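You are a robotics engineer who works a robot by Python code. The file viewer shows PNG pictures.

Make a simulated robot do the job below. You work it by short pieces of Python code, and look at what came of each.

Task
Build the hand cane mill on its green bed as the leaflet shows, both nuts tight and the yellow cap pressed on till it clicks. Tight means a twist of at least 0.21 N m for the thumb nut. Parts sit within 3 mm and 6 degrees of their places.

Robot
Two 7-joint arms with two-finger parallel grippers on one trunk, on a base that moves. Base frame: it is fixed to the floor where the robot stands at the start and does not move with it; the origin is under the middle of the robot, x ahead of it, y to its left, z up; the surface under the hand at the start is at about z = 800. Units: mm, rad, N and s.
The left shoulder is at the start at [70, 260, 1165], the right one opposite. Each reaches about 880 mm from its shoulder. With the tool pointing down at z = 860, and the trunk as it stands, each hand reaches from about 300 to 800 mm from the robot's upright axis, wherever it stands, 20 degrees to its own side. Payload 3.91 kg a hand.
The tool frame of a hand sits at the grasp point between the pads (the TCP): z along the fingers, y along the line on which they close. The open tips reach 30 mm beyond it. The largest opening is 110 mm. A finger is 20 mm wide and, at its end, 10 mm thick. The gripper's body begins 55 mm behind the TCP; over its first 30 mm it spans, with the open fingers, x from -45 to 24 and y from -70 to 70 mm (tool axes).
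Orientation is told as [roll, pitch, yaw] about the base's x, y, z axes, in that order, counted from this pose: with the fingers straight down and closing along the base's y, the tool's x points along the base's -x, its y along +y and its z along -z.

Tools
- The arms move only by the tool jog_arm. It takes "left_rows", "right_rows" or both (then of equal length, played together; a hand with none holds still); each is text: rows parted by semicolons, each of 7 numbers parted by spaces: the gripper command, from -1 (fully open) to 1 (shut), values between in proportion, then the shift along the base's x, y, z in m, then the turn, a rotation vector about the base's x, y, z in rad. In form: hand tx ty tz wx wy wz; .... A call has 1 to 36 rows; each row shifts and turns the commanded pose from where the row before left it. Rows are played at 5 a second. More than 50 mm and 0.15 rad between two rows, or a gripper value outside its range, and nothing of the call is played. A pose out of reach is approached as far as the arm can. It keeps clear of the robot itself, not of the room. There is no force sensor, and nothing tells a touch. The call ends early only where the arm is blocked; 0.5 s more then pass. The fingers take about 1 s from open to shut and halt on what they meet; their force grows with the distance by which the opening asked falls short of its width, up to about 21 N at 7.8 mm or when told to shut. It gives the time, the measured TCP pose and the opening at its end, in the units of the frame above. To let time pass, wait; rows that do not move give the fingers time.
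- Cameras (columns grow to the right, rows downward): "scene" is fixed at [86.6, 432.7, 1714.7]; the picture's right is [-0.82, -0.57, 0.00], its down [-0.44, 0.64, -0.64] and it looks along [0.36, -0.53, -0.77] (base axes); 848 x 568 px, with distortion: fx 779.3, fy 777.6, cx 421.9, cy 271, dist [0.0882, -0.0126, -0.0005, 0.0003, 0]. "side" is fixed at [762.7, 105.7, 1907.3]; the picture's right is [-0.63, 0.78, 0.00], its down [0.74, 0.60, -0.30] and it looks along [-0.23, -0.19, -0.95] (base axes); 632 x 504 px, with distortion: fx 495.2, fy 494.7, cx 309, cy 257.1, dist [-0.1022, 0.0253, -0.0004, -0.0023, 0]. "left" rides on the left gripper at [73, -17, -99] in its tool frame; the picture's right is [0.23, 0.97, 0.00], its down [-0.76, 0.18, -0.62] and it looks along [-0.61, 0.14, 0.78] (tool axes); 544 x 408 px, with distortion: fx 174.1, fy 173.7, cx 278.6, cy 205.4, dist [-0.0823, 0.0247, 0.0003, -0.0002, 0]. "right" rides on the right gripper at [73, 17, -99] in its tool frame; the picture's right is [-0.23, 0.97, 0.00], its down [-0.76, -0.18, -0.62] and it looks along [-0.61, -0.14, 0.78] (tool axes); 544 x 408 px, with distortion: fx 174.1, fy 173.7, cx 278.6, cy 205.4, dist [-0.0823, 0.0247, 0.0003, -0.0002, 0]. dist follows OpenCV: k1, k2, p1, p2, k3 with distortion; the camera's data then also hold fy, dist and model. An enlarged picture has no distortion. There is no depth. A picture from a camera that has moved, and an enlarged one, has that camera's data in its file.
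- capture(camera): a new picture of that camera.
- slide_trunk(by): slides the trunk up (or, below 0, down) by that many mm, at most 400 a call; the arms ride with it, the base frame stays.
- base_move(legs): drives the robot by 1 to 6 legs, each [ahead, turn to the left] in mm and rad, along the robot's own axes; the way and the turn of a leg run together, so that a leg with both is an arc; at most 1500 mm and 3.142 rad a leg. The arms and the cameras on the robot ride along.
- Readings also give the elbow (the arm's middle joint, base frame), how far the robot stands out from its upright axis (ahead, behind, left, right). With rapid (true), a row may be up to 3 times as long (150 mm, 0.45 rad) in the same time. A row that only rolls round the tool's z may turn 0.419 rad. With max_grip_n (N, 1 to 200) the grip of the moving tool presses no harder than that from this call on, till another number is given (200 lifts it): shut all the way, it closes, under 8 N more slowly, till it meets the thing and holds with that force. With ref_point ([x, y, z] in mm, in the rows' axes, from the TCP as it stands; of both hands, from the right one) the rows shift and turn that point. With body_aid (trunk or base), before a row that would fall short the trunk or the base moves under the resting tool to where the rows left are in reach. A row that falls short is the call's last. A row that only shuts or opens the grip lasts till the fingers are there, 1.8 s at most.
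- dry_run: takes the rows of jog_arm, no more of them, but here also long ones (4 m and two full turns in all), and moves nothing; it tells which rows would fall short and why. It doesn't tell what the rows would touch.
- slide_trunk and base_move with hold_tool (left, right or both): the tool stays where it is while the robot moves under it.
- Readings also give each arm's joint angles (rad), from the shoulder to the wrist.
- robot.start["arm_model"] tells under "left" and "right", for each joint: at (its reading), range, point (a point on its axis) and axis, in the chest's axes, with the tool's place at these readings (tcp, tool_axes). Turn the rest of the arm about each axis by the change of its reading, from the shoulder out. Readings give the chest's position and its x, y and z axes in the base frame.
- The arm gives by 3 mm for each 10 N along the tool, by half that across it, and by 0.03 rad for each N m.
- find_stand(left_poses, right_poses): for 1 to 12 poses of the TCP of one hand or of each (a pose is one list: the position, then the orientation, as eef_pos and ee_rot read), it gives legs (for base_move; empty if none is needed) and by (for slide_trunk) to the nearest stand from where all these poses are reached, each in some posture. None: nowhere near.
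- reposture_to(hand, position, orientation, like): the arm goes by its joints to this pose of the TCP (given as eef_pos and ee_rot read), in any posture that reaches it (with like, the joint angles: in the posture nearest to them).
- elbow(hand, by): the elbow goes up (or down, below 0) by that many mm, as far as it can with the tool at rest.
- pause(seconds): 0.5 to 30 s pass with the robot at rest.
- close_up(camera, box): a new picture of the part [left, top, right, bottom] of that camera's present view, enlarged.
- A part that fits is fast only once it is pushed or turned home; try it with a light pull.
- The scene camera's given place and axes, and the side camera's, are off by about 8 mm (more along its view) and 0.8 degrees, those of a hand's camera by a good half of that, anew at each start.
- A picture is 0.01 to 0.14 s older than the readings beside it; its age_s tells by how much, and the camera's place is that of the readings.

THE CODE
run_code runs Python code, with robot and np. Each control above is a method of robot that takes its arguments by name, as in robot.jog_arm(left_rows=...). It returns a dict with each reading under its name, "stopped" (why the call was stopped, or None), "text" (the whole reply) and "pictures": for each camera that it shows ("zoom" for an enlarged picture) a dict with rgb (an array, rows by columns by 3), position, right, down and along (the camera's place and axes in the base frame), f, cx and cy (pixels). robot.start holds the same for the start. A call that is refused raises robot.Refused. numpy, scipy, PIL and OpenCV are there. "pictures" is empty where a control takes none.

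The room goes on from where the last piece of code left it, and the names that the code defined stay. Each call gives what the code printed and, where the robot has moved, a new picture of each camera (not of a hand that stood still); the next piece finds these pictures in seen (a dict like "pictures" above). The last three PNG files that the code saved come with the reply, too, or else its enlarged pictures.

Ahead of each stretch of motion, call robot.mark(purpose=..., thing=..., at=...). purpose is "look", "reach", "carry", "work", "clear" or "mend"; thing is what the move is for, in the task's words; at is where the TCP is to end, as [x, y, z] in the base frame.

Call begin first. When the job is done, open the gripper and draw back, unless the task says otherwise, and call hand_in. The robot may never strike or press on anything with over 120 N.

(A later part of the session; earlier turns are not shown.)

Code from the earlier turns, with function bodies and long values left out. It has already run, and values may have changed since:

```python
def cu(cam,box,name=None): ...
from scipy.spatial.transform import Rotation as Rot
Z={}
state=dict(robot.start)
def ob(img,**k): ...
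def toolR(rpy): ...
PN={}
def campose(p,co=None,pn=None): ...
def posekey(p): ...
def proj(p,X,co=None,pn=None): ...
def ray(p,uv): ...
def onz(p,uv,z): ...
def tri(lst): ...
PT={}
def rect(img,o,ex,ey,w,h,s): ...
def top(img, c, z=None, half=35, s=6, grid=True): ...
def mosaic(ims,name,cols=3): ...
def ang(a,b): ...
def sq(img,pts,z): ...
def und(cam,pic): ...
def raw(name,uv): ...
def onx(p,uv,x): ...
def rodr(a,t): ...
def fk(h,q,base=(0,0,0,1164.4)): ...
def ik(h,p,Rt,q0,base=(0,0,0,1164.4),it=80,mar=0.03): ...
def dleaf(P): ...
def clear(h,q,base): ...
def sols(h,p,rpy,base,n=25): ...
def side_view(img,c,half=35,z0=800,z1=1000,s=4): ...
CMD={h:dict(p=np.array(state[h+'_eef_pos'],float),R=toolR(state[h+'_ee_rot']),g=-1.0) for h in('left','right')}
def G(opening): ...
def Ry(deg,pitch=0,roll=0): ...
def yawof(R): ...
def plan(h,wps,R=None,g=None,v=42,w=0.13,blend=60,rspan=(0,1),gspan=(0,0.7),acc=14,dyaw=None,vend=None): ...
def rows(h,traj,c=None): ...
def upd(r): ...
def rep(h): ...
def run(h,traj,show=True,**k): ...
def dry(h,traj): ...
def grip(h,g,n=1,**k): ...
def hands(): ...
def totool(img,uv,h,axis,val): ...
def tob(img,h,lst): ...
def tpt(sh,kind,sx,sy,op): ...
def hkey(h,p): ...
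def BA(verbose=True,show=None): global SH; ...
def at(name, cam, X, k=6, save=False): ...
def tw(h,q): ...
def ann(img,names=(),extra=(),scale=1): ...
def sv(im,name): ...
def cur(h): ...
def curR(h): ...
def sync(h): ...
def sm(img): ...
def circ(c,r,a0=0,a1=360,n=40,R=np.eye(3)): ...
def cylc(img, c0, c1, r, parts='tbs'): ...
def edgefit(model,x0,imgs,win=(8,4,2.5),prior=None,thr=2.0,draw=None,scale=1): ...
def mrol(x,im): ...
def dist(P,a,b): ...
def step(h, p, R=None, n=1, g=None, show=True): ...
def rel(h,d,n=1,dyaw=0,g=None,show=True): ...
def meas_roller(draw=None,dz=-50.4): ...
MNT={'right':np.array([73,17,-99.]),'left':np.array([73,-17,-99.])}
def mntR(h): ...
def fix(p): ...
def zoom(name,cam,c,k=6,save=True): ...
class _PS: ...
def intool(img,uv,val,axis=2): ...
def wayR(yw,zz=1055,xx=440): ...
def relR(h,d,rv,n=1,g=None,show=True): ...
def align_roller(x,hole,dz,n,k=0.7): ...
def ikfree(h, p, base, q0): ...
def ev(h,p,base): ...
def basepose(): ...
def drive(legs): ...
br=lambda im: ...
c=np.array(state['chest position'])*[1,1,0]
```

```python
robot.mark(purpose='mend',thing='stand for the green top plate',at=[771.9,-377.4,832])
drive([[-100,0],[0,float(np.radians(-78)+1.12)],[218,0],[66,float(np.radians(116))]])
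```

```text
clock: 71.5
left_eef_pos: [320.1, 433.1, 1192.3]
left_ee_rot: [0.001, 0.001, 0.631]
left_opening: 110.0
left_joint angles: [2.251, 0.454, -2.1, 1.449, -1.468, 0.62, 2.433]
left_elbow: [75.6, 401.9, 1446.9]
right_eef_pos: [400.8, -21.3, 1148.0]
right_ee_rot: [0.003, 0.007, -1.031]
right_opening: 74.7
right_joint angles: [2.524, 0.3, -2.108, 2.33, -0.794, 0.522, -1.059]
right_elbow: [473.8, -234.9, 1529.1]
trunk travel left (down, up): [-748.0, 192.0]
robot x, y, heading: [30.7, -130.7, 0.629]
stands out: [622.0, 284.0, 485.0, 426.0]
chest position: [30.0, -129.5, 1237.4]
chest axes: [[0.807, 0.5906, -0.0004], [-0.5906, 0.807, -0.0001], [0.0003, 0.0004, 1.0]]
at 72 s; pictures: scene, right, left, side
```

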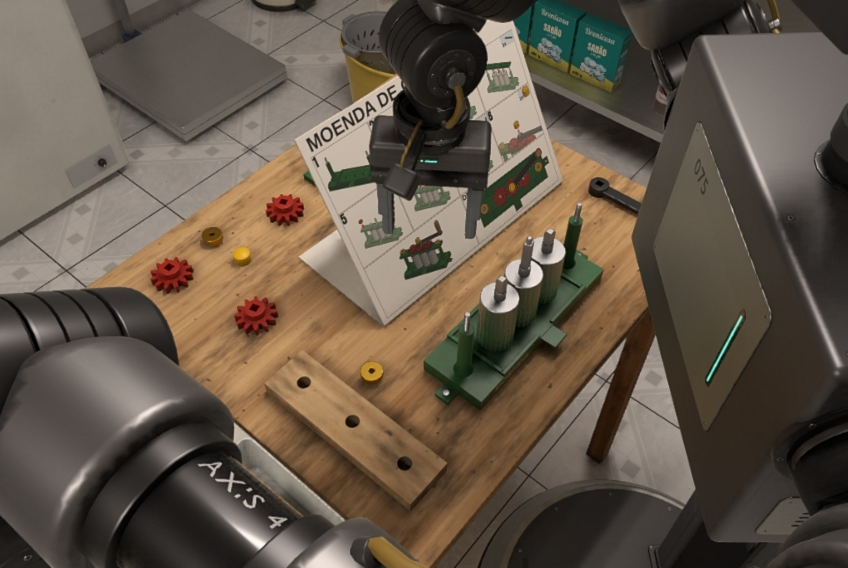

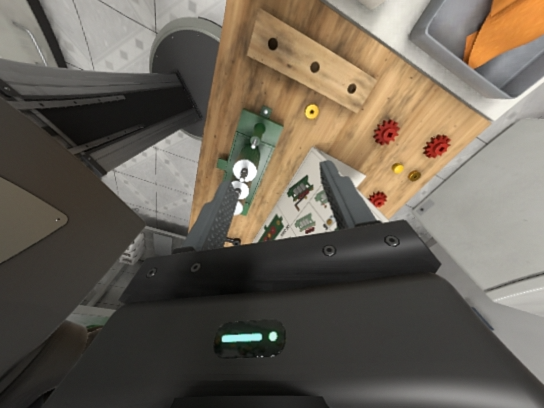

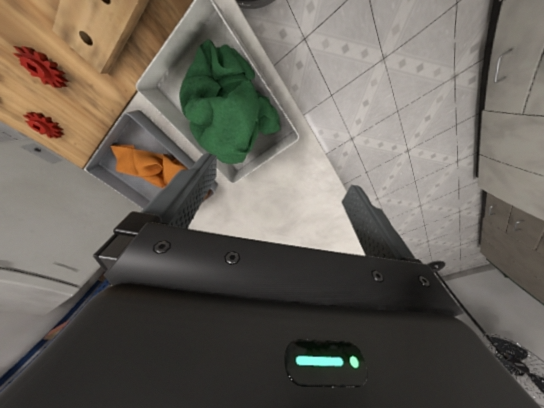

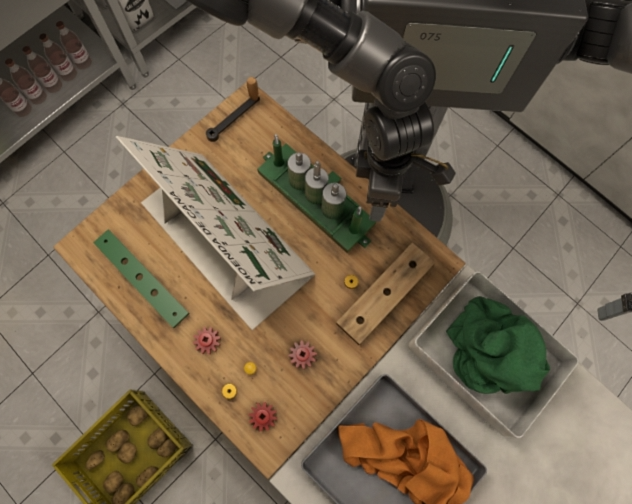

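```python
at('r13_a','right',PT['hL']+[0,30,60],k=4);at('r13_b','right',(PT['GC']+PT['N2'])/2,k=4)
mosaic([ann('r13_a',PT.keys()),ann('r13_b',PT.keys())],'a.png',2)
PL=PT['P3'].copy()
tr=plan('right',[[PL[0]-20,PL[1]+15,1160],[PL[0],PL[1],1060],[PL[0],PL[1],833]],R=Ry(-95.1),blend=[60,30],rspan=(0,0.5))
dry('right',tr)
b=basepose();q=np.array(state['right_joint angles']);print(fk('right',q,b)[0],cur('right'))
for g,p,R in tr:
    q2=ik('right',p,R,q,b)
    if q2 is None: print(p,'none');continue
    q=q2;print(p.round(),q.round(2),fk('right',q,b)[2][3].round(),round(clear('right',q,b)))
```

```text
23 right hand would fall short: row 11, 12, 13, 14 (row 11: joint 3, 5 at its end (1 is at the shoulder); short by 7.0 mm and 0.017 rad; another posture of the arm reaches the last pose; with body_aid the robot looks for a place from which the rows are in reach)
[ 401.87785982  -22.55694863 1148.64927376] [ 400.8  -21.3 1148. ]
[ 405.  -26. 1148.] [ 2.53  0.31 -2.12  2.33 -0.8   0.52 -1.06] [ 475. -239. 1529.] 301
[ 419.  -39. 1149.] [ 2.54  0.36 -2.15  2.35 -0.82  0.52 -1.08] [ 481. -256. 1527.] 287
[ 443.  -62. 1149.] [ 2.55  0.43 -2.2   2.36 -0.85  0.52 -1.12] [ 490. -284. 1522.] 266
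[ 472.  -90. 1150.] [ 2.58  0.52 -2.27  2.36 -0.9   0.53 -1.19] [ 498. -319. 1515.] 240
[ 500. -118. 1151.] [ 2.61  0.61 -2.34  2.34 -0.96  0.54 -1.27] [ 503. -353. 1505.] 217
[ 529. -146. 1152.] [ 2.65  0.69 -2.42  2.3  -1.03  0.54 -1.36] [ 506. -383. 1495.] 197
[ 558. -175. 1153.] [ 2.68  0.76 -2.49  2.24 -1.09  0.55 -1.45] [ 506. -410. 1484.] 180
[ 587. -203. 1154.] [ 2.7   0.83 -2.54  2.17 -1.18  0.55 -1.55] [ 509. -433. 1469.] 168
[ 616. -231. 1155.] [ 2.69  0.91 -2.53  2.07 -1.3   0.53 -1.66] [ 514. -453. 1449.] 162
[ 645. -259. 1156.] [ 2.68  0.96 -2.54  1.96 -1.4   0.51 -1.77] [ 518. -468. 1432.] 163
[ 674.21353324 -287.42143201 1157.349163  ] none
[ 703.17228545 -315.6078371  1158.339385  ] none
[ 731.95974021 -343.41556377 1154.54607435] none
[ 755.10758383 -364.85534461 1130.7516014 ] none
[ 765.20009343 -372.9745069  1092.68195677] none
[ 771. -377. 1053.] [ 2.33  1.12 -2.54  1.36 -1.39  0.35 -2.31] [ 555. -480. 1344.] 170
[ 772. -378. 1013.] [ 2.24  1.14 -2.53  1.37 -1.29  0.32 -2.28] [ 560. -481. 1326.] 161
[ 772. -378.  972.] [ 2.14  1.15 -2.53  1.37 -1.19  0.3  -2.25] [ 566. -479. 1309.] 160
[ 772. -378.  932.] [ 2.03  1.14 -2.52  1.36 -1.09  0.29 -2.23] [ 572. -473. 1291.] 160
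[ 772. -378.  891.] [ 1.9   1.13 -2.51  1.33 -0.98  0.28 -2.2 ] [ 579. -465. 1272.] 157
[ 772. -378.  859.] [ 1.8   1.11 -2.5   1.29 -0.89  0.28 -2.19] [ 585. -455. 1255.] 137
[ 772. -378.  839.] [ 1.73  1.09 -2.49  1.26 -0.84  0.29 -2.17] [ 588. -449. 1244.] 125
[ 772. -378.  833.] [ 1.71  1.08 -2.49  1.25 -0.82  0.29 -2.17] [ 589. -447. 1240.] 121
at 72 s; pictures: scene, side, a.png
```

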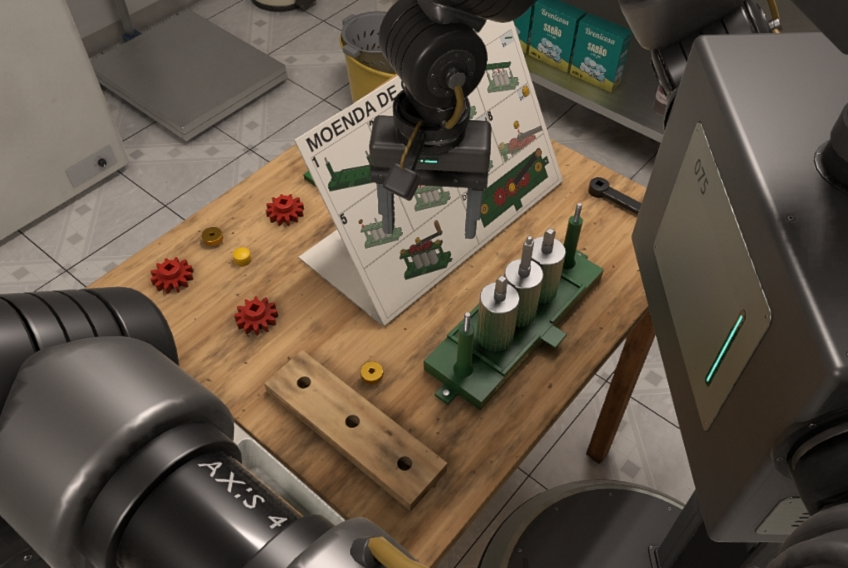

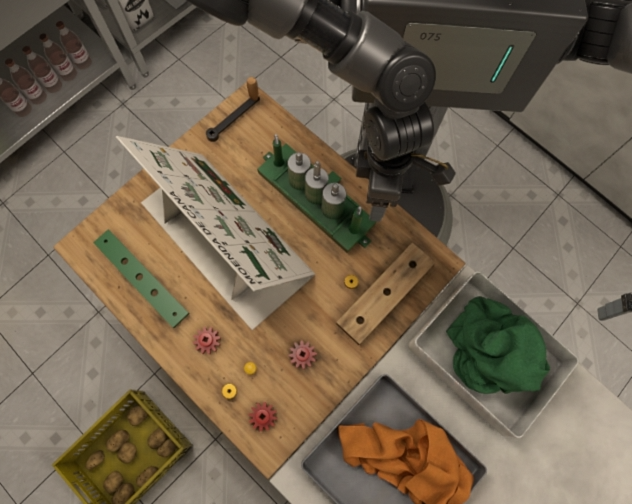

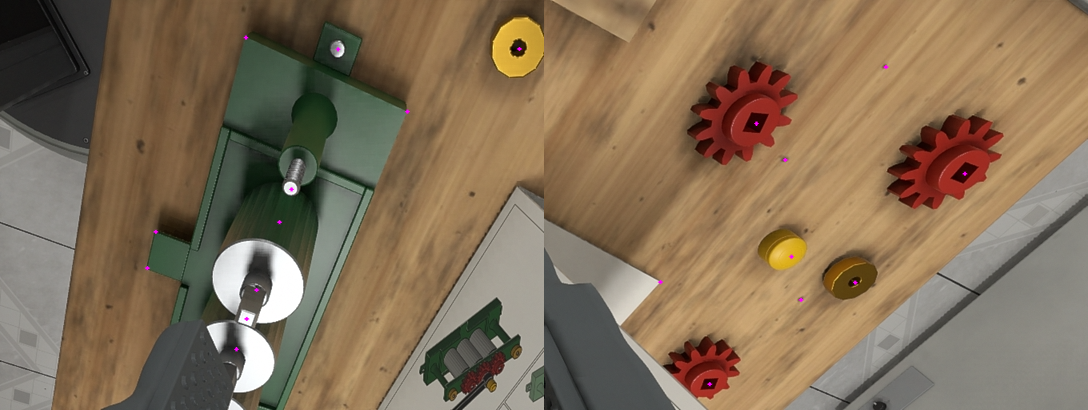

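```python
def handpts(p,R,op,h='right'):
    # outline points of fingers, body, camera (tool axes)
    s=1 if h=='right' else -1;o=[]
    for sx in(-1,1):
        for sy in(-1,1):
            o+=[(sx*10,sy*(op/2+10),30),(sx*10,sy*(op/2+16),0),(sx*12,sy*(op/2+18),-50),(sx*26,sy*70,-55),(sx*28,sy*62,-110)]
    o+=[(x,s*17+y,z) for x in(60,100) for y in(-20,20) for z in(-85,-130)]+[(-62,y,z) for y in(-20,20) for z in(-70,-115)]
    return np.array(o,float)@R.T+p
def check(h,tr,extra=None,verbose=False):
    b=basepose();q=np.array(state[h+'_joint angles']);mh=ma=1e9
    for g,p,R in tr:
        P=handpts(p,R,55*(1-g),h)
        if extra is not None: P=np.r_[P,np.array(extra)@R.T+p]
        dh=dleaf(P).min();mh=min(mh,dh);q2=ik(h,p,R,q,b,mar=0.005)
        if q2 is not None: q=q2;ma=min(ma,clear(h,q,b))
        if verbose: print(p.round(),round(dh),None if q2 is None else (q.round(2),round(clear(h,q,b))))
    print('hand-leaflet',round(mh),'arm axis-leaflet',round(ma))
tr=plan('right',[[690,-310,1122],[PL[0],PL[1],1010],[PL[0],PL[1],880]],R=Ry(-95.1),blend=[50,50],rspan=(0,0.5))
dry('right',tr);check('right',tr)
```

```text
20 every row is in reach
hand-leaflet 27 arm axis-leaflet 133
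at 72 s; pictures: scene, side
```

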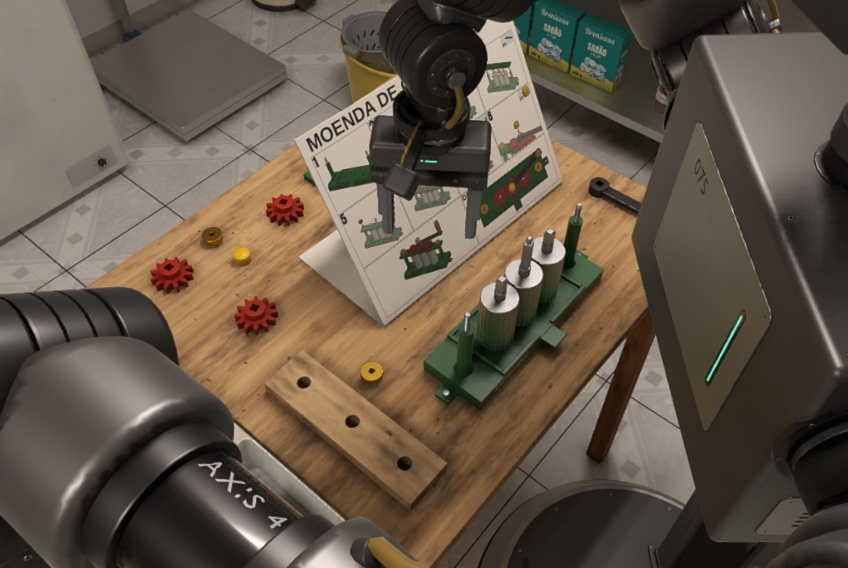

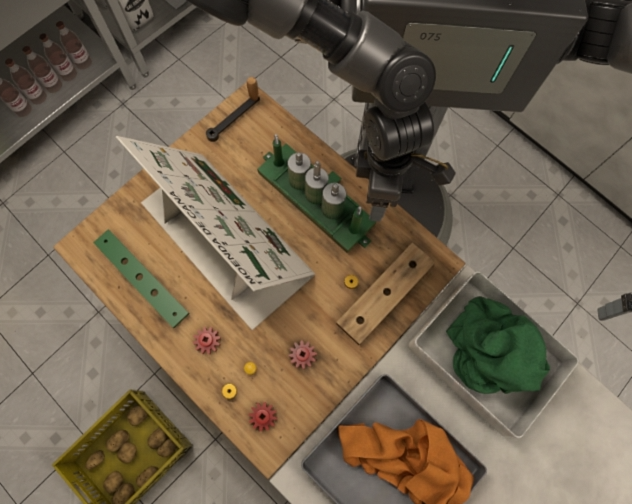

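```python
for wp in ([708,-322,1130],[700,-316,1126],[690,-310,1122]):
    tr=plan('right',[wp,[PL[0],PL[1],1010],[PL[0],PL[1],900]],R=Ry(-95.1),blend=[45,50],rspan=(0,0.5),v=36,acc=9)
    r=dry('right',tr);check('right',tr)
    if 'every row' in r['text']: break
robot.mark(purpose='reach',thing='green top plate',at=[PL[0],PL[1],832.5])
run('right',tr)
print('clear now',clear('right',np.array(state['right_joint angles']),basepose()))
check('right',plan('right',[[PL[0],PL[1],832]]))
at('r14_a','right',PL,k=3,save=True);at('r14_b','right',PT['P1'],k=4,save=True);p=at('d14','side',PL,k=5,save=True)
```

```text
23 right hand would fall short: row 14 (row 14: joint 3, 5 at its end (1 is at the shoulder); short by 31.0 mm and 0.0 rad; another posture of the arm reaches the last pose; with body_aid the robot looks for a place from which the rows are in reach)
hand-leaflet 38 arm axis-leaflet 140
23 right hand would fall short: row 14 (row 14: joint 3, 5 at its end (1 is at the shoulder); short by 13.0 mm and 0.0 rad; another posture of the arm reaches the last pose; with body_aid the robot looks for a place from which the rows are in reach)
hand-leaflet 33 arm axis-leaflet 137
23 every row is in reach
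hand-leaflet 27 arm axis-leaflet 133
right t 76.5 pos [772.5, -379.5, 901.0] rpy [  0.     0.11 -95.  ] open 74.7 err [ 0.8 -1.6  1. ] [ 0.11 -0.01  0.1 ] q [1.796, 1.187, -2.236, 1.292, -1.15, 0.204, -2.304] elb [573.2, -477.2, 1254.2] chest [27.0, -128.8, 1237.0]
clear now 158.9770802824248
hand-leaflet 114 arm axis-leaflet 115
at 77 s; pictures: scene, right, side, r14_a.png, r14_b.png, d14.png
```

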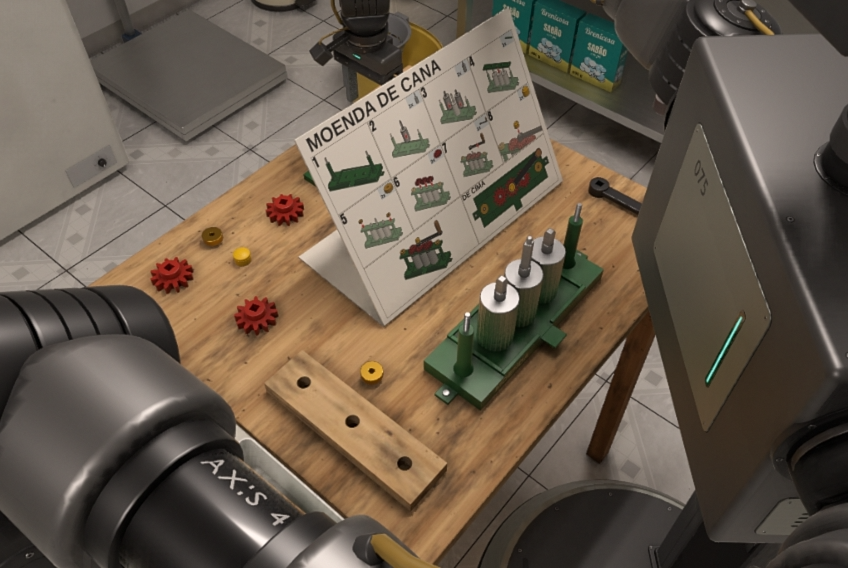

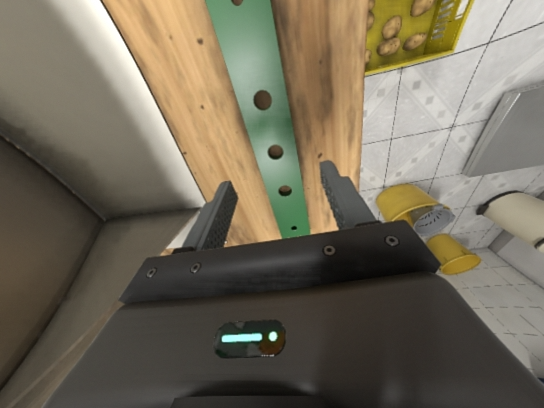

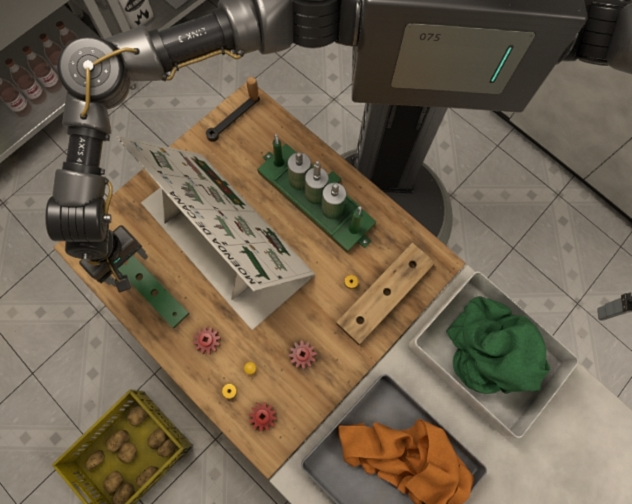

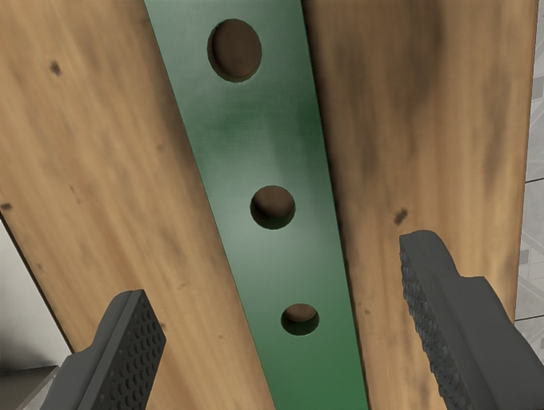

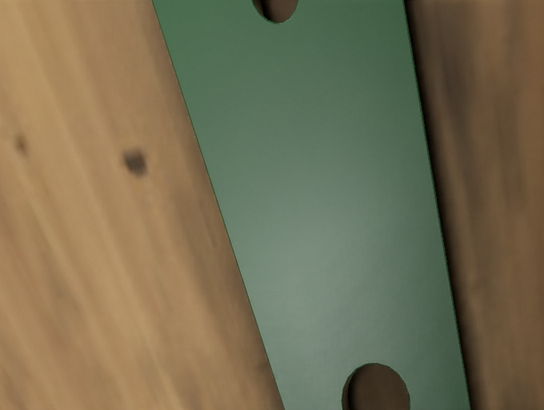

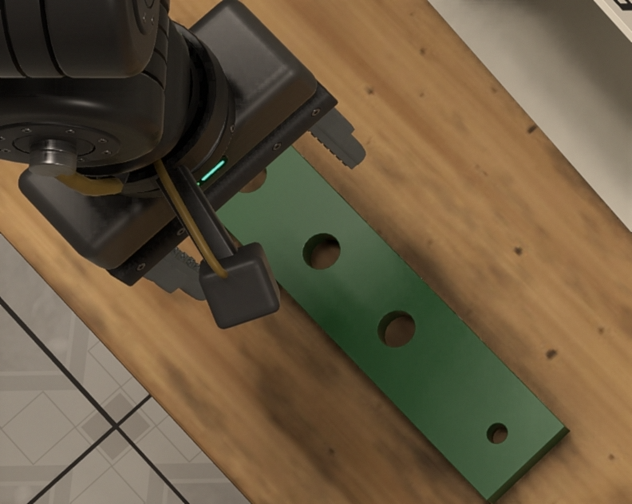

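```python
ob('r14_a',P2=(234.3,50),P3=(273,207),P4=(300,319.3))
tob('d14','right',[('r2',1,1,(141,267)),('r1',1,1,(183,233.5)),('r1',1,-1,(277.5,146.5)),('r2',1,-1,(316,112))])
BA(verbose=False,show=['P1','P2','P3','P4','sp1'])
def truepose(img):
    p=Z[img];n=PN[posekey(p)];return p['tcp']+n[:3],Rot.from_rotvec(n[3:]).as_matrix()@toolR(p['rot'])
t,R=truepose('r14_a');print(t,yawof(R),ang(PT['P4'],PT['P1'])-90)
CMD['right']['p']=t;CMD['right']['R']=R
PL=PT['P3']
tr=plan('right',[[PL[0],PL[1],833]],R=Ry(-95.1),g=G(66),v=22,acc=8,vend=(12,6))
run('right',tr)
at('r15_a','right',PL,k=3,save=True)
```

```text
P1 [ 783.3 -252.8  812.2] [0.4 0.5 1.1]
P2 [ 776.9 -323.2  812.2] [0.4 0.4 1.1]
P3 [ 772.2 -377.   812.2] [0.4 0.5 1.1]
P4 [ 767.4 -430.9  812.2] [0.4 0.6 1.2]
sp1 [818.9 -74.8 800.7] [0.4 0.4 1.1]
res r4_c studL [ 3.  -1.1]
rms 0.6035064619940804
[ 772.66591165 -380.08374081  901.41680614] [-3.44140014e-02  2.40925660e-02 -9.50065431e+01] -5.08151534953555
right t 78.6 pos [771.6, -377.0, 833.8] rpy [ -0.23   0.   -95.  ] open 65.9 err [-0.6  0.   0.8] [0.02 0.23 0.1 ] q [1.592, 1.129, -2.225, 1.21, -0.974, 0.223, -2.279] elb [582.9, -457.7, 1219.4] chest [27.1, -128.8, 1237.0]
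at 79 s; pictures: scene, right, side, r15_a.png
```

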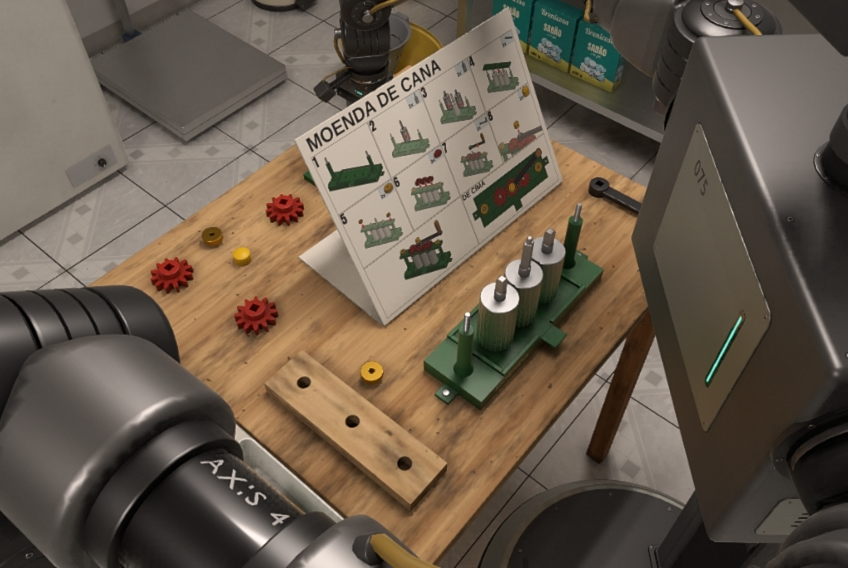

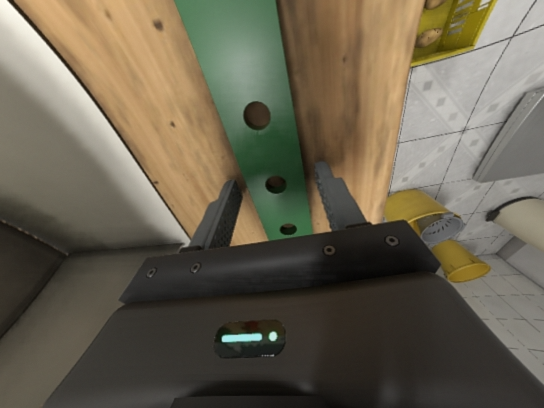

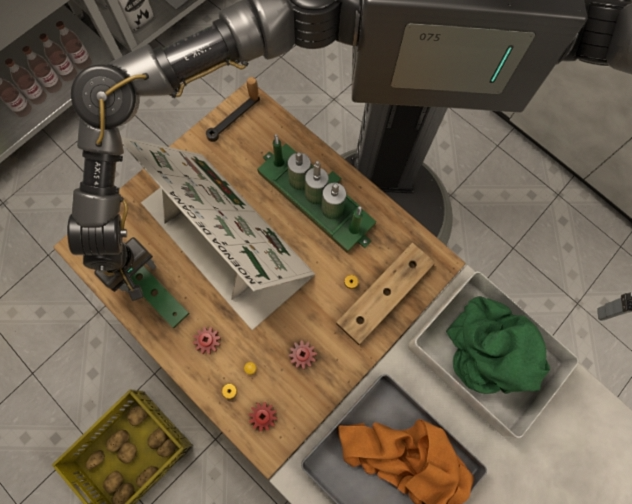

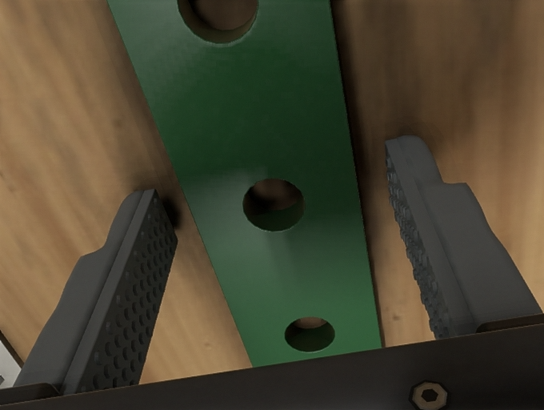

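```python
def tf(img):
    p=Z[img];h=p['cam'];q={k:v for k,v in p.items() if k not in('tcp','rot')}
    q['position']=MNT[h];q['right'],q['down'],q['along']=mntR(h).T;Z[img+'@']=q;return img+'@'
def plate_tool(x,im):
    R=Rot.from_rotvec(x[3:6]).as_matrix();c=x[:3];o=[]
    for s in(-54,0,54): o.append(circ(c+R@[s,0,0],x[6],0,352,30,R))
    for s in(-1,1): o.append(np.array([c+R@[t,s*x[7],0] for t in np.linspace(16,110,25)]))
    return o
zoom('r15_b','right',[265,150],k=2.4,save=False)
xp=edgefit(plate_tool,[0,0,21.5,0,0,0,9,24],[tf('r15_b')],prior=[5,5,5,.003,.02,.02,1,1],draw='a.png',scale=2)
```

```text
fit [ 0.92  0.12 21.6  -0.   -0.    0.    8.8  23.82] n 128 med 0.24
at 79 s; pictures: none, as the robot has not moved
```

```python
rel('right',[0,0.5,-1.6],g=G(58),show=False)
grip('right',1.0)
zoom('r16_b','right',[265,150],k=2.4,save=False)
xp=edgefit(plate_tool,[0.4,0,20,0,0,0,8.8,23.9],[tf('r16_b')],prior=[5,5,5,.003,.02,.02,.1,.2]);print(np.degrees(xp[3:6]))
PLX=[(x,y,z) for x in(-145,-70,0,70,145) for y in(-24,24) for z in(20,32)]
tr=plan('right',[[PL[0],PL[1],1010],[690,-310,1122],[500,-130,1135]],blend=[50,50],v=30,acc=7)
dry('right',tr);check('right',tr,PLX)
```

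```text
right t 80.5 pos [772.0, -375.9, 831.7] rpy [-6.0e-02  1.1e-01 -9.5e+01] open 47.9 err [-0.2  0.6  0.3] [0.12 0.05 0.1 ] q [1.585, 1.127, -2.224, 1.21, -0.965, 0.222, -2.274] elb [582.1, -455.6, 1221.3] chest [27.0, -128.7, 1237.0]
fit [-2.000e-01 -1.800e-01  1.951e+01 -0.000e+00 -1.000e-02  0.000e+00
  8.820e+00  2.386e+01] n 121 med 0.25
[-0.02671775 -0.2913848   0.10627708]
24 every row is in reach
hand-leaflet 28 arm axis-leaflet 116
at 81 s; pictures: scene, right, side, 277_zoom.png
```

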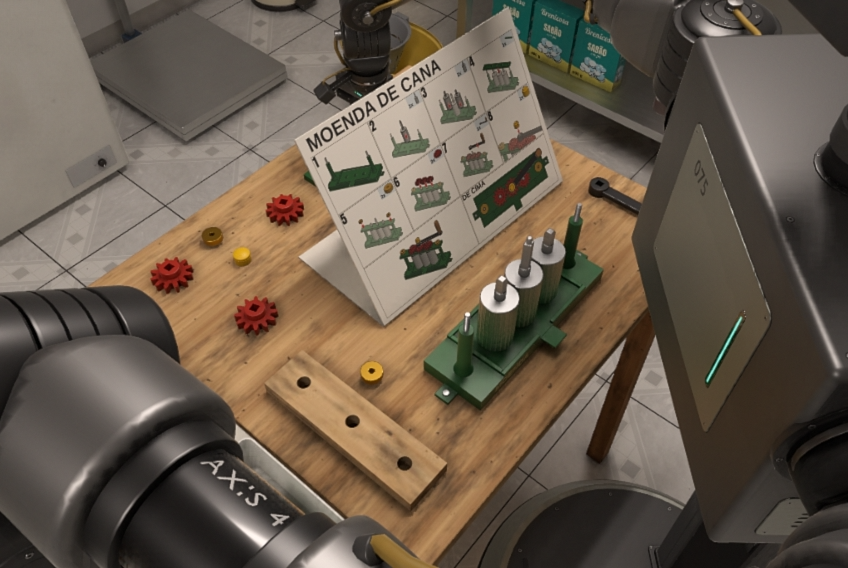

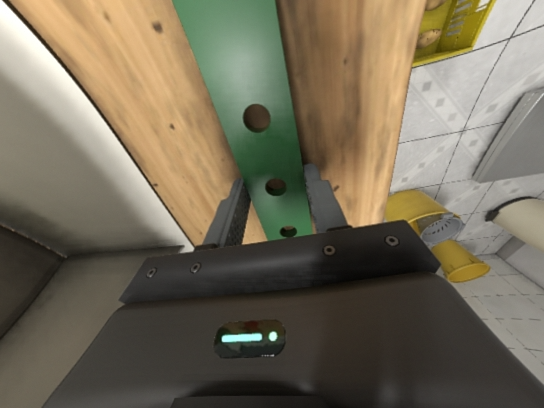

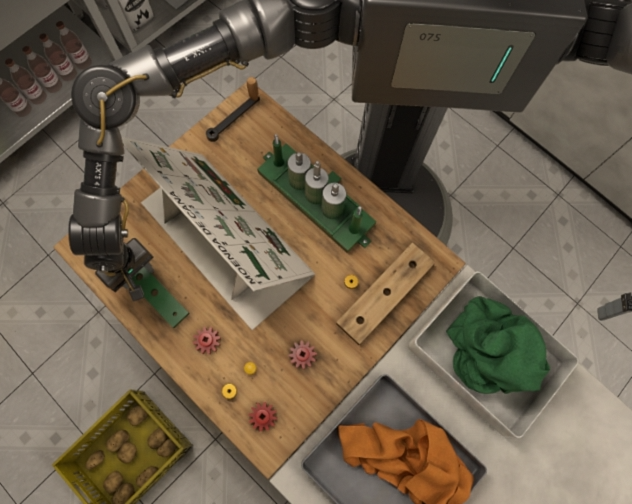

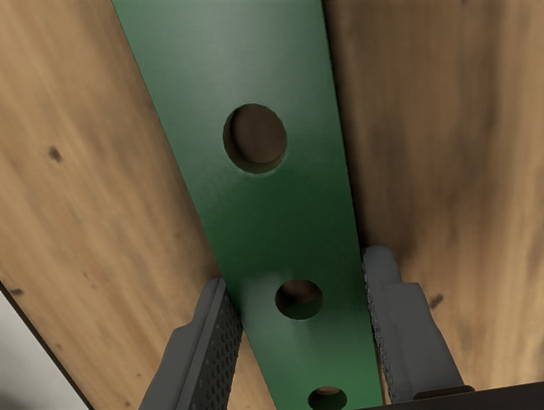

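```python
np.set_printoptions(suppress=True)
hM=PT['hM']
robot.mark(purpose='carry',thing='green top plate',at=[hM[0],hM[1],949.5])
run('right',plan('right',[[PL[0],PL[1],950]],v=28,acc=7))
zoom('r17_b','right',[265,150],k=2.4,save=False)
xp2=edgefit(plate_tool,xp,[tf('r17_b')],prior=[5,5,5,.003,.05,.02,.1,.2]);print(np.degrees(xp2[3:6]))
assert abs(xp2[2]-xp[2])<1 and abs(xp2[4])<0.02
bx,by,ba,_=basepose();d=rodr([0,0,1],ba)@(hM-[bx,by,0]);pre=np.array([bx+d[0],by+d[1],1085]);print(pre,np.degrees(ba))
tr=plan('right',[[PL[0],PL[1],1010],[690,-310,1122],[540,-170,1130],pre],R=Ry(-95.2+np.degrees(ba)),blend=[45,50,80],v=32,acc=7,rspan=(0.55,1))
r=dry('right',tr);check('right',tr,PLX)
assert 'every row' in r['text']
run('right',tr)
```

```text
right t 83.4 pos [772.0, -378.1, 948.7] rpy [ -0.17  -0.06 -95.  ] open 47.9 err [-0.2 -1.1 -1.3] [-0.04  0.18  0.1 ] q [1.897, 1.21, -2.176, 1.318, -1.311, 0.187, -2.325] elb [567.2, -486.0, 1269.6] chest [31.1, -130.7, 1235.2]
fit [-0.05 -0.12 19.28 -0.    0.    0.    8.85 23.87] n 122 med 0.27
[-0.05243259  0.2342713   0.03982733]
[ 329.12179705   17.28839714 1085.        ] 36.03904531372878
27 every row is in reach
hand-leaflet 27 arm axis-leaflet 131
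right t 89.9 pos [328.9, 18.6, 1085.0] rpy [ -0.11   0.11 -59.59] open 47.9 err [-0.2  1.3  0. ] [ 0.04  0.16 -0.43] q [2.26, 0.086, -1.883, 2.347, -0.913, 0.326, -0.78] elb [484.7, -124.3, 1475.0] chest [29.6, -128.7, 1239.0]
at 90 s; pictures: scene, right, side, 281_zoom.png
```

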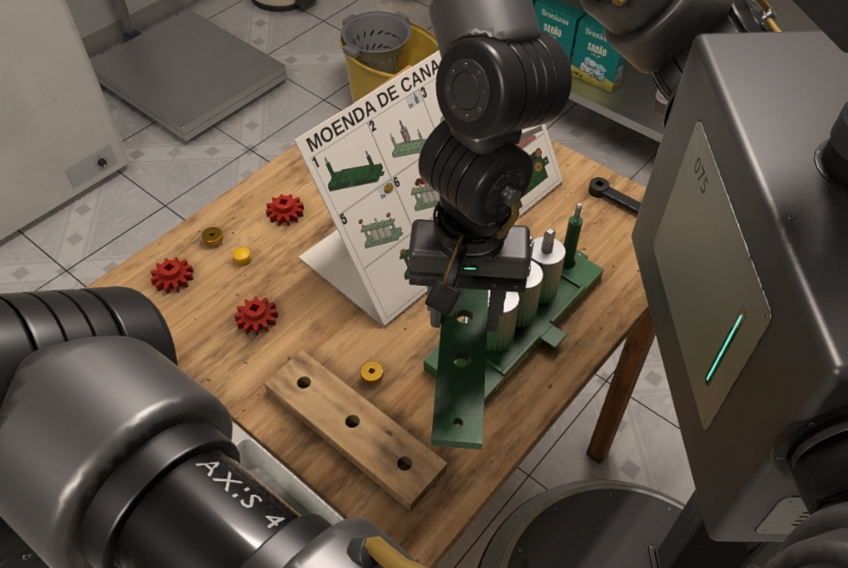

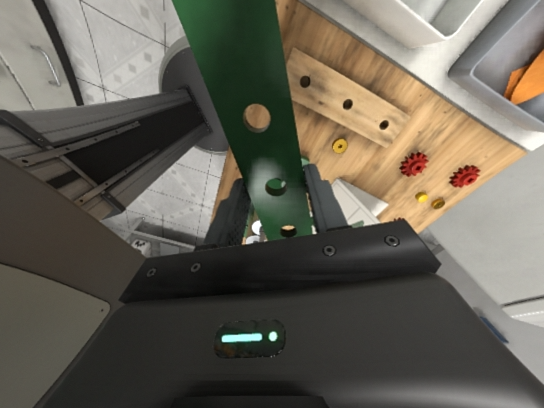

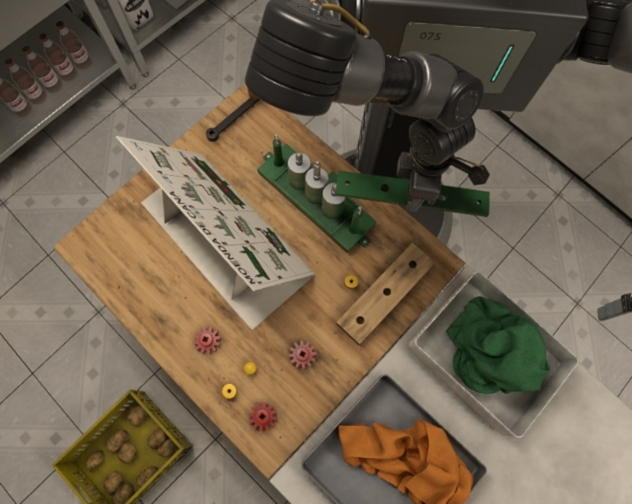

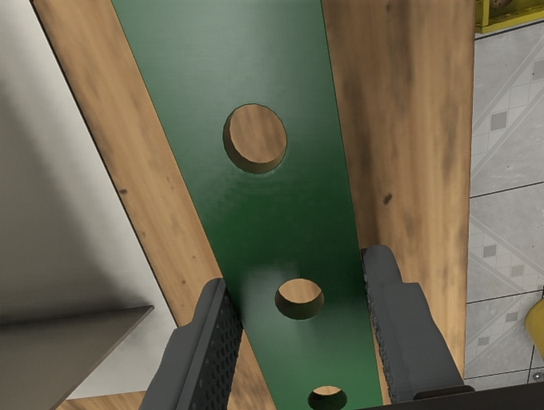

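```python
def drive(legs,show=False):
    r=robot.base_move(legs=legs);upd(r)
    print(r['text'] if show or r['stopped'] else (state['clock'],state['robot x, y, heading']))
    for h in('left','right'): sync(h)
    if r['stopped']: raise RuntimeError(r['stopped'])
drive([[0,float(-state['robot x, y, heading'][2])]]);rep('right')
run('right',plan('right',[[hM[0],hM[1],1024]],R=Ry(-95.15),v=20,acc=7))
def plate_world(x,im):
    R=rodr([0,0,1],x[5])@Rot.from_rotvec([x[3],x[4],0]).as_matrix();c=x[:3];o=[]
    cam,_=campose(Z[im])
    for s,r in((-125,5),(-54,8.85),(54,8.85),(125,5)): o.append(circ(c+R@[0,s,0],r,0,348,24,R))
    q=(cam-c)@R
    for s in(-1,1):
        zz=[0,-12] if s*q[0]>24 else [0]
        for z in zz:
            for a,b in((-142,-20),(20,142)): o.append(np.array([c+R@[s*24,t,z] for t in np.linspace(a,b,20)]))
        zz=[0,-12] if s*q[1]>145 else [0]
        for z in zz: o.append(np.array([c+R@[t,s*145,z] for t in np.linspace(-21,21,10)]))
    return o
def meas_plate(x0=None,draw=None,win=(10,5,2.5)):
    c=tw('right',[0,0,19.3]);e=curR('right')[:,0]
    at('s_pa','scene',c+e*85,k=5);at('s_pb','scene',c-e*95,k=5);at('d_pa','side',c+e*85,k=6);at('d_pb','side',c-e*85,k=6)
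    if x0 is None: x0=[*c,0,0,np.radians(yawof(curR('right'))[2]+90)]
    x=edgefit(plate_world,x0,['s_pa','s_pb','d_pa','d_pb'],draw=draw,win=win);print('deg',np.degrees(x[3:]).round(2));return x
xw=meas_plate(draw='b.png')
print('target',(PT['studL']+PT['studR'])/2,ang(PT['studR'],PT['studL'])-90)
```

```text
(92.1, [28.1, -129.6, 0.02])
right t 92.1 pos [358.0, -178.8, 1085.1] rpy [ -0.17   0.06 -94.54] open 47.9 err [0. 0. 0.] [0. 0. 0.] q [2.26, 0.086, -1.883, 2.347, -0.913, 0.328, -0.78] elb [403.6, -385.5, 1474.6] chest [29.7, -128.2, 1239.0]
right t 93.7 pos [358.5, -189.1, 1026.5] rpy [ -0.29   0.23 -95.  ] open 47.9 err [-0.7 -2.7  2.5] [0.25 0.27 0.15] q [2.115, 0.047, -1.969, 2.372, -0.934, 0.136, -0.775] elb [435.1, -371.3, 1426.2] chest [29.9, -129.2, 1239.0]
fit [ 358.87 -189.27 1006.03    0.     -0.     -0.09] n 392 med 0.51
deg [ 0.14 -0.06 -5.  ]
target [ 359.16974398 -186.40897105  947.75336478] -5.074435665799598
at 94 s; pictures: scene, right, left, side, b.png
```

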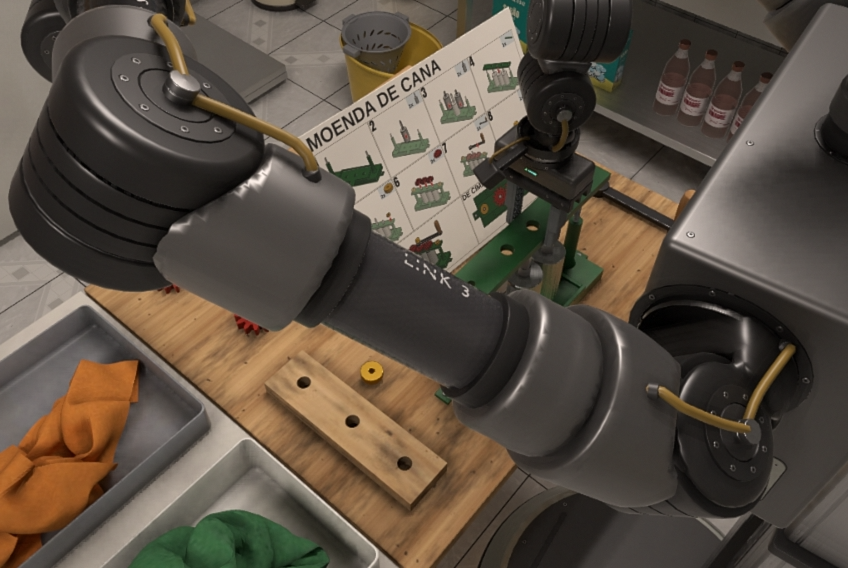

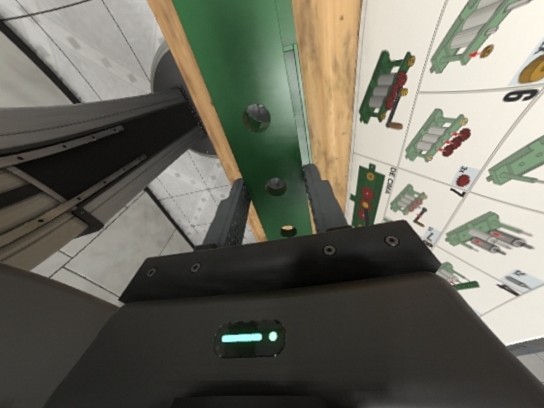

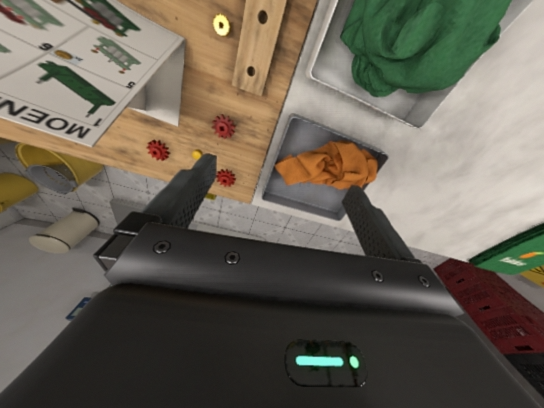

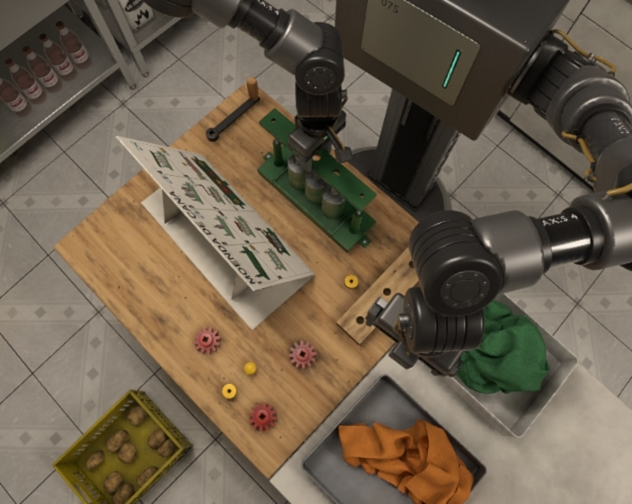

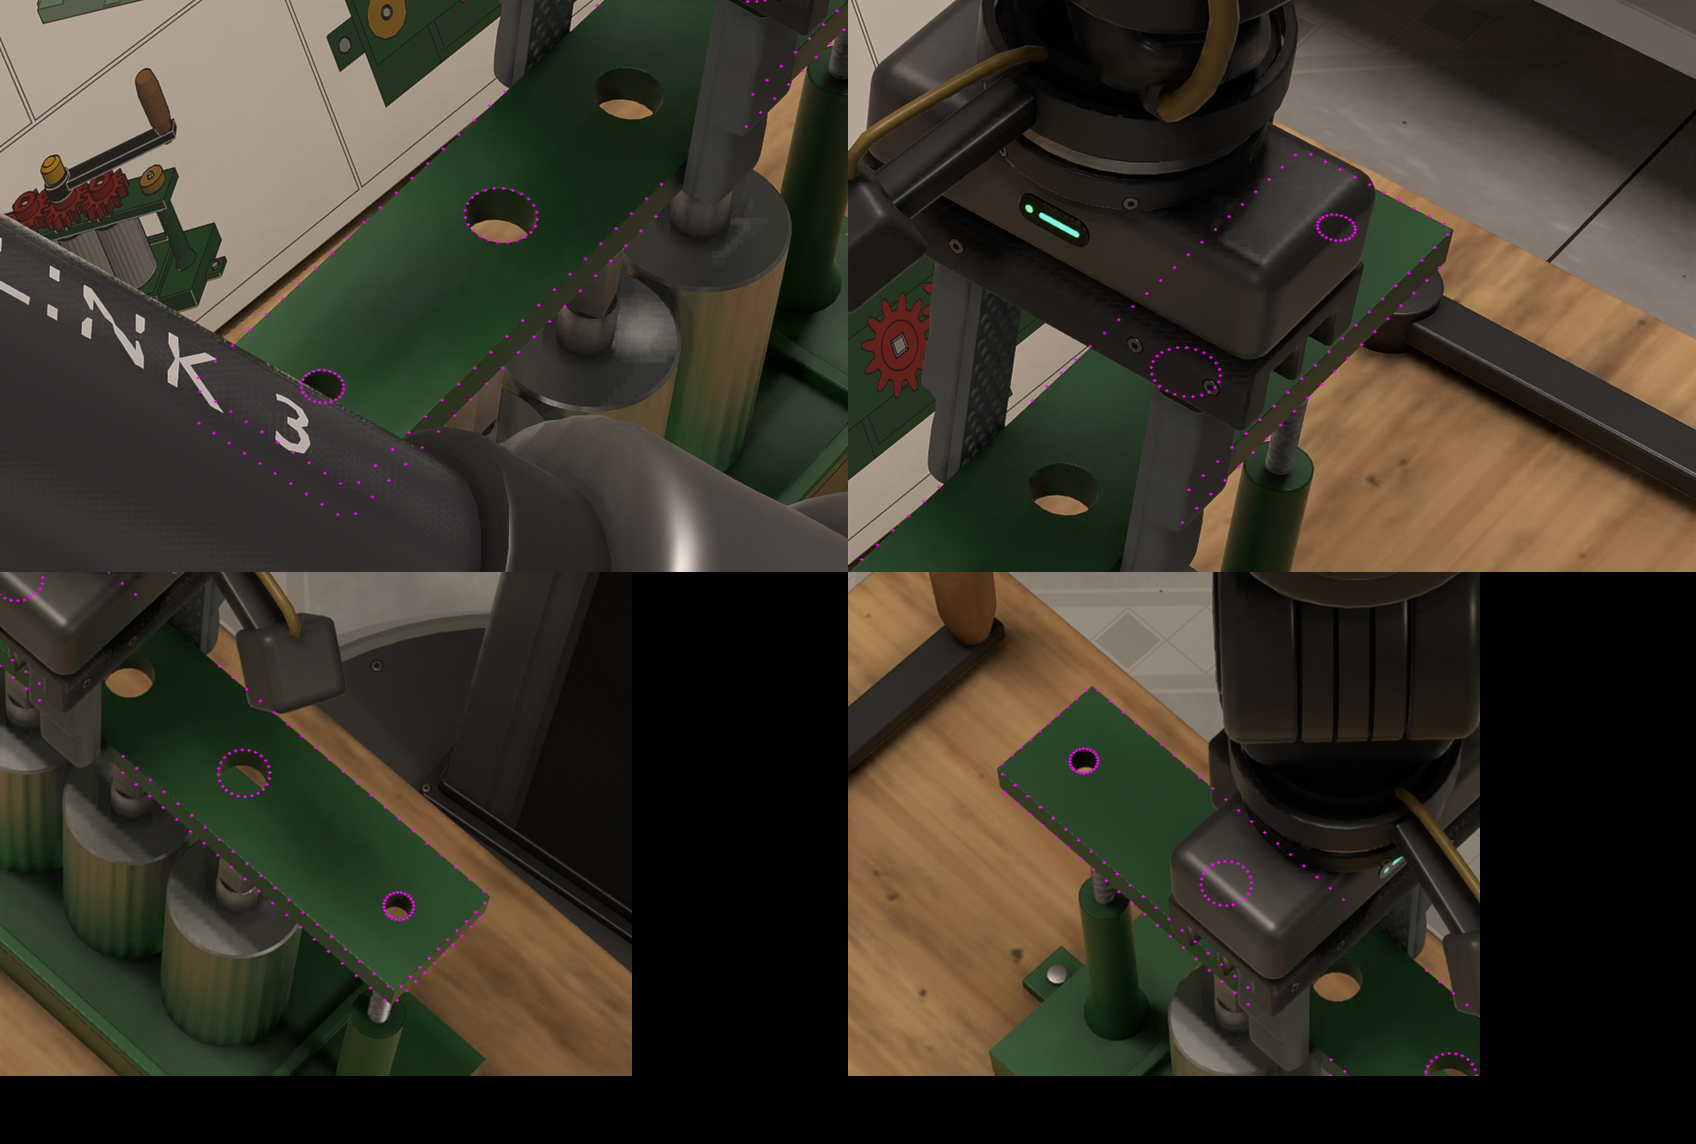

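```python
TG=np.array([359.1,-186.3]);TY=np.radians(ang(PT['studR'],PT['studL'])-90)
def plate_step(xw,ztop,n,k=0.8,kr=0.7):
    e=(TG-xw[:2])*k;rv=np.array([-xw[3]*kr,0,(TY-xw[5])*kr]);dz=ztop-xw[2]
    relR('right',[e[0],e[1],dz],rv,n,show=False)
    x0=xw+np.r_[e,dz,rv];x=meas_plate(x0,win=(6,4,2.5));print('  off',(TG-x[:2]).round(2),'z miss',round(x[2]-ztop,2));return x
xw=plate_step(xw,991,3,k=0.9)
assert np.linalg.norm(TG-xw[:2])<1.2
xw=plate_step(xw,967,4)
rep('right')
```

```text
fit [ 360.81 -185.15  990.89    0.      0.     -0.09] n 361 med 0.49
deg [ 0.16  0.11 -5.01]
  off [-1.71 -1.15] z miss -0.11
Traceback (most recent call last):
  File "code66", line 8, in <module>
    assert np.linalg.norm(TG-xw[:2])<1.2
           ^^^^^^^^^^^^^^^^^^^^^^^^^^^^^
AssertionError
at 95 s; pictures: scene, right, side, 300_zoom.png, 302_zoom.png, 304_zoom.png
```

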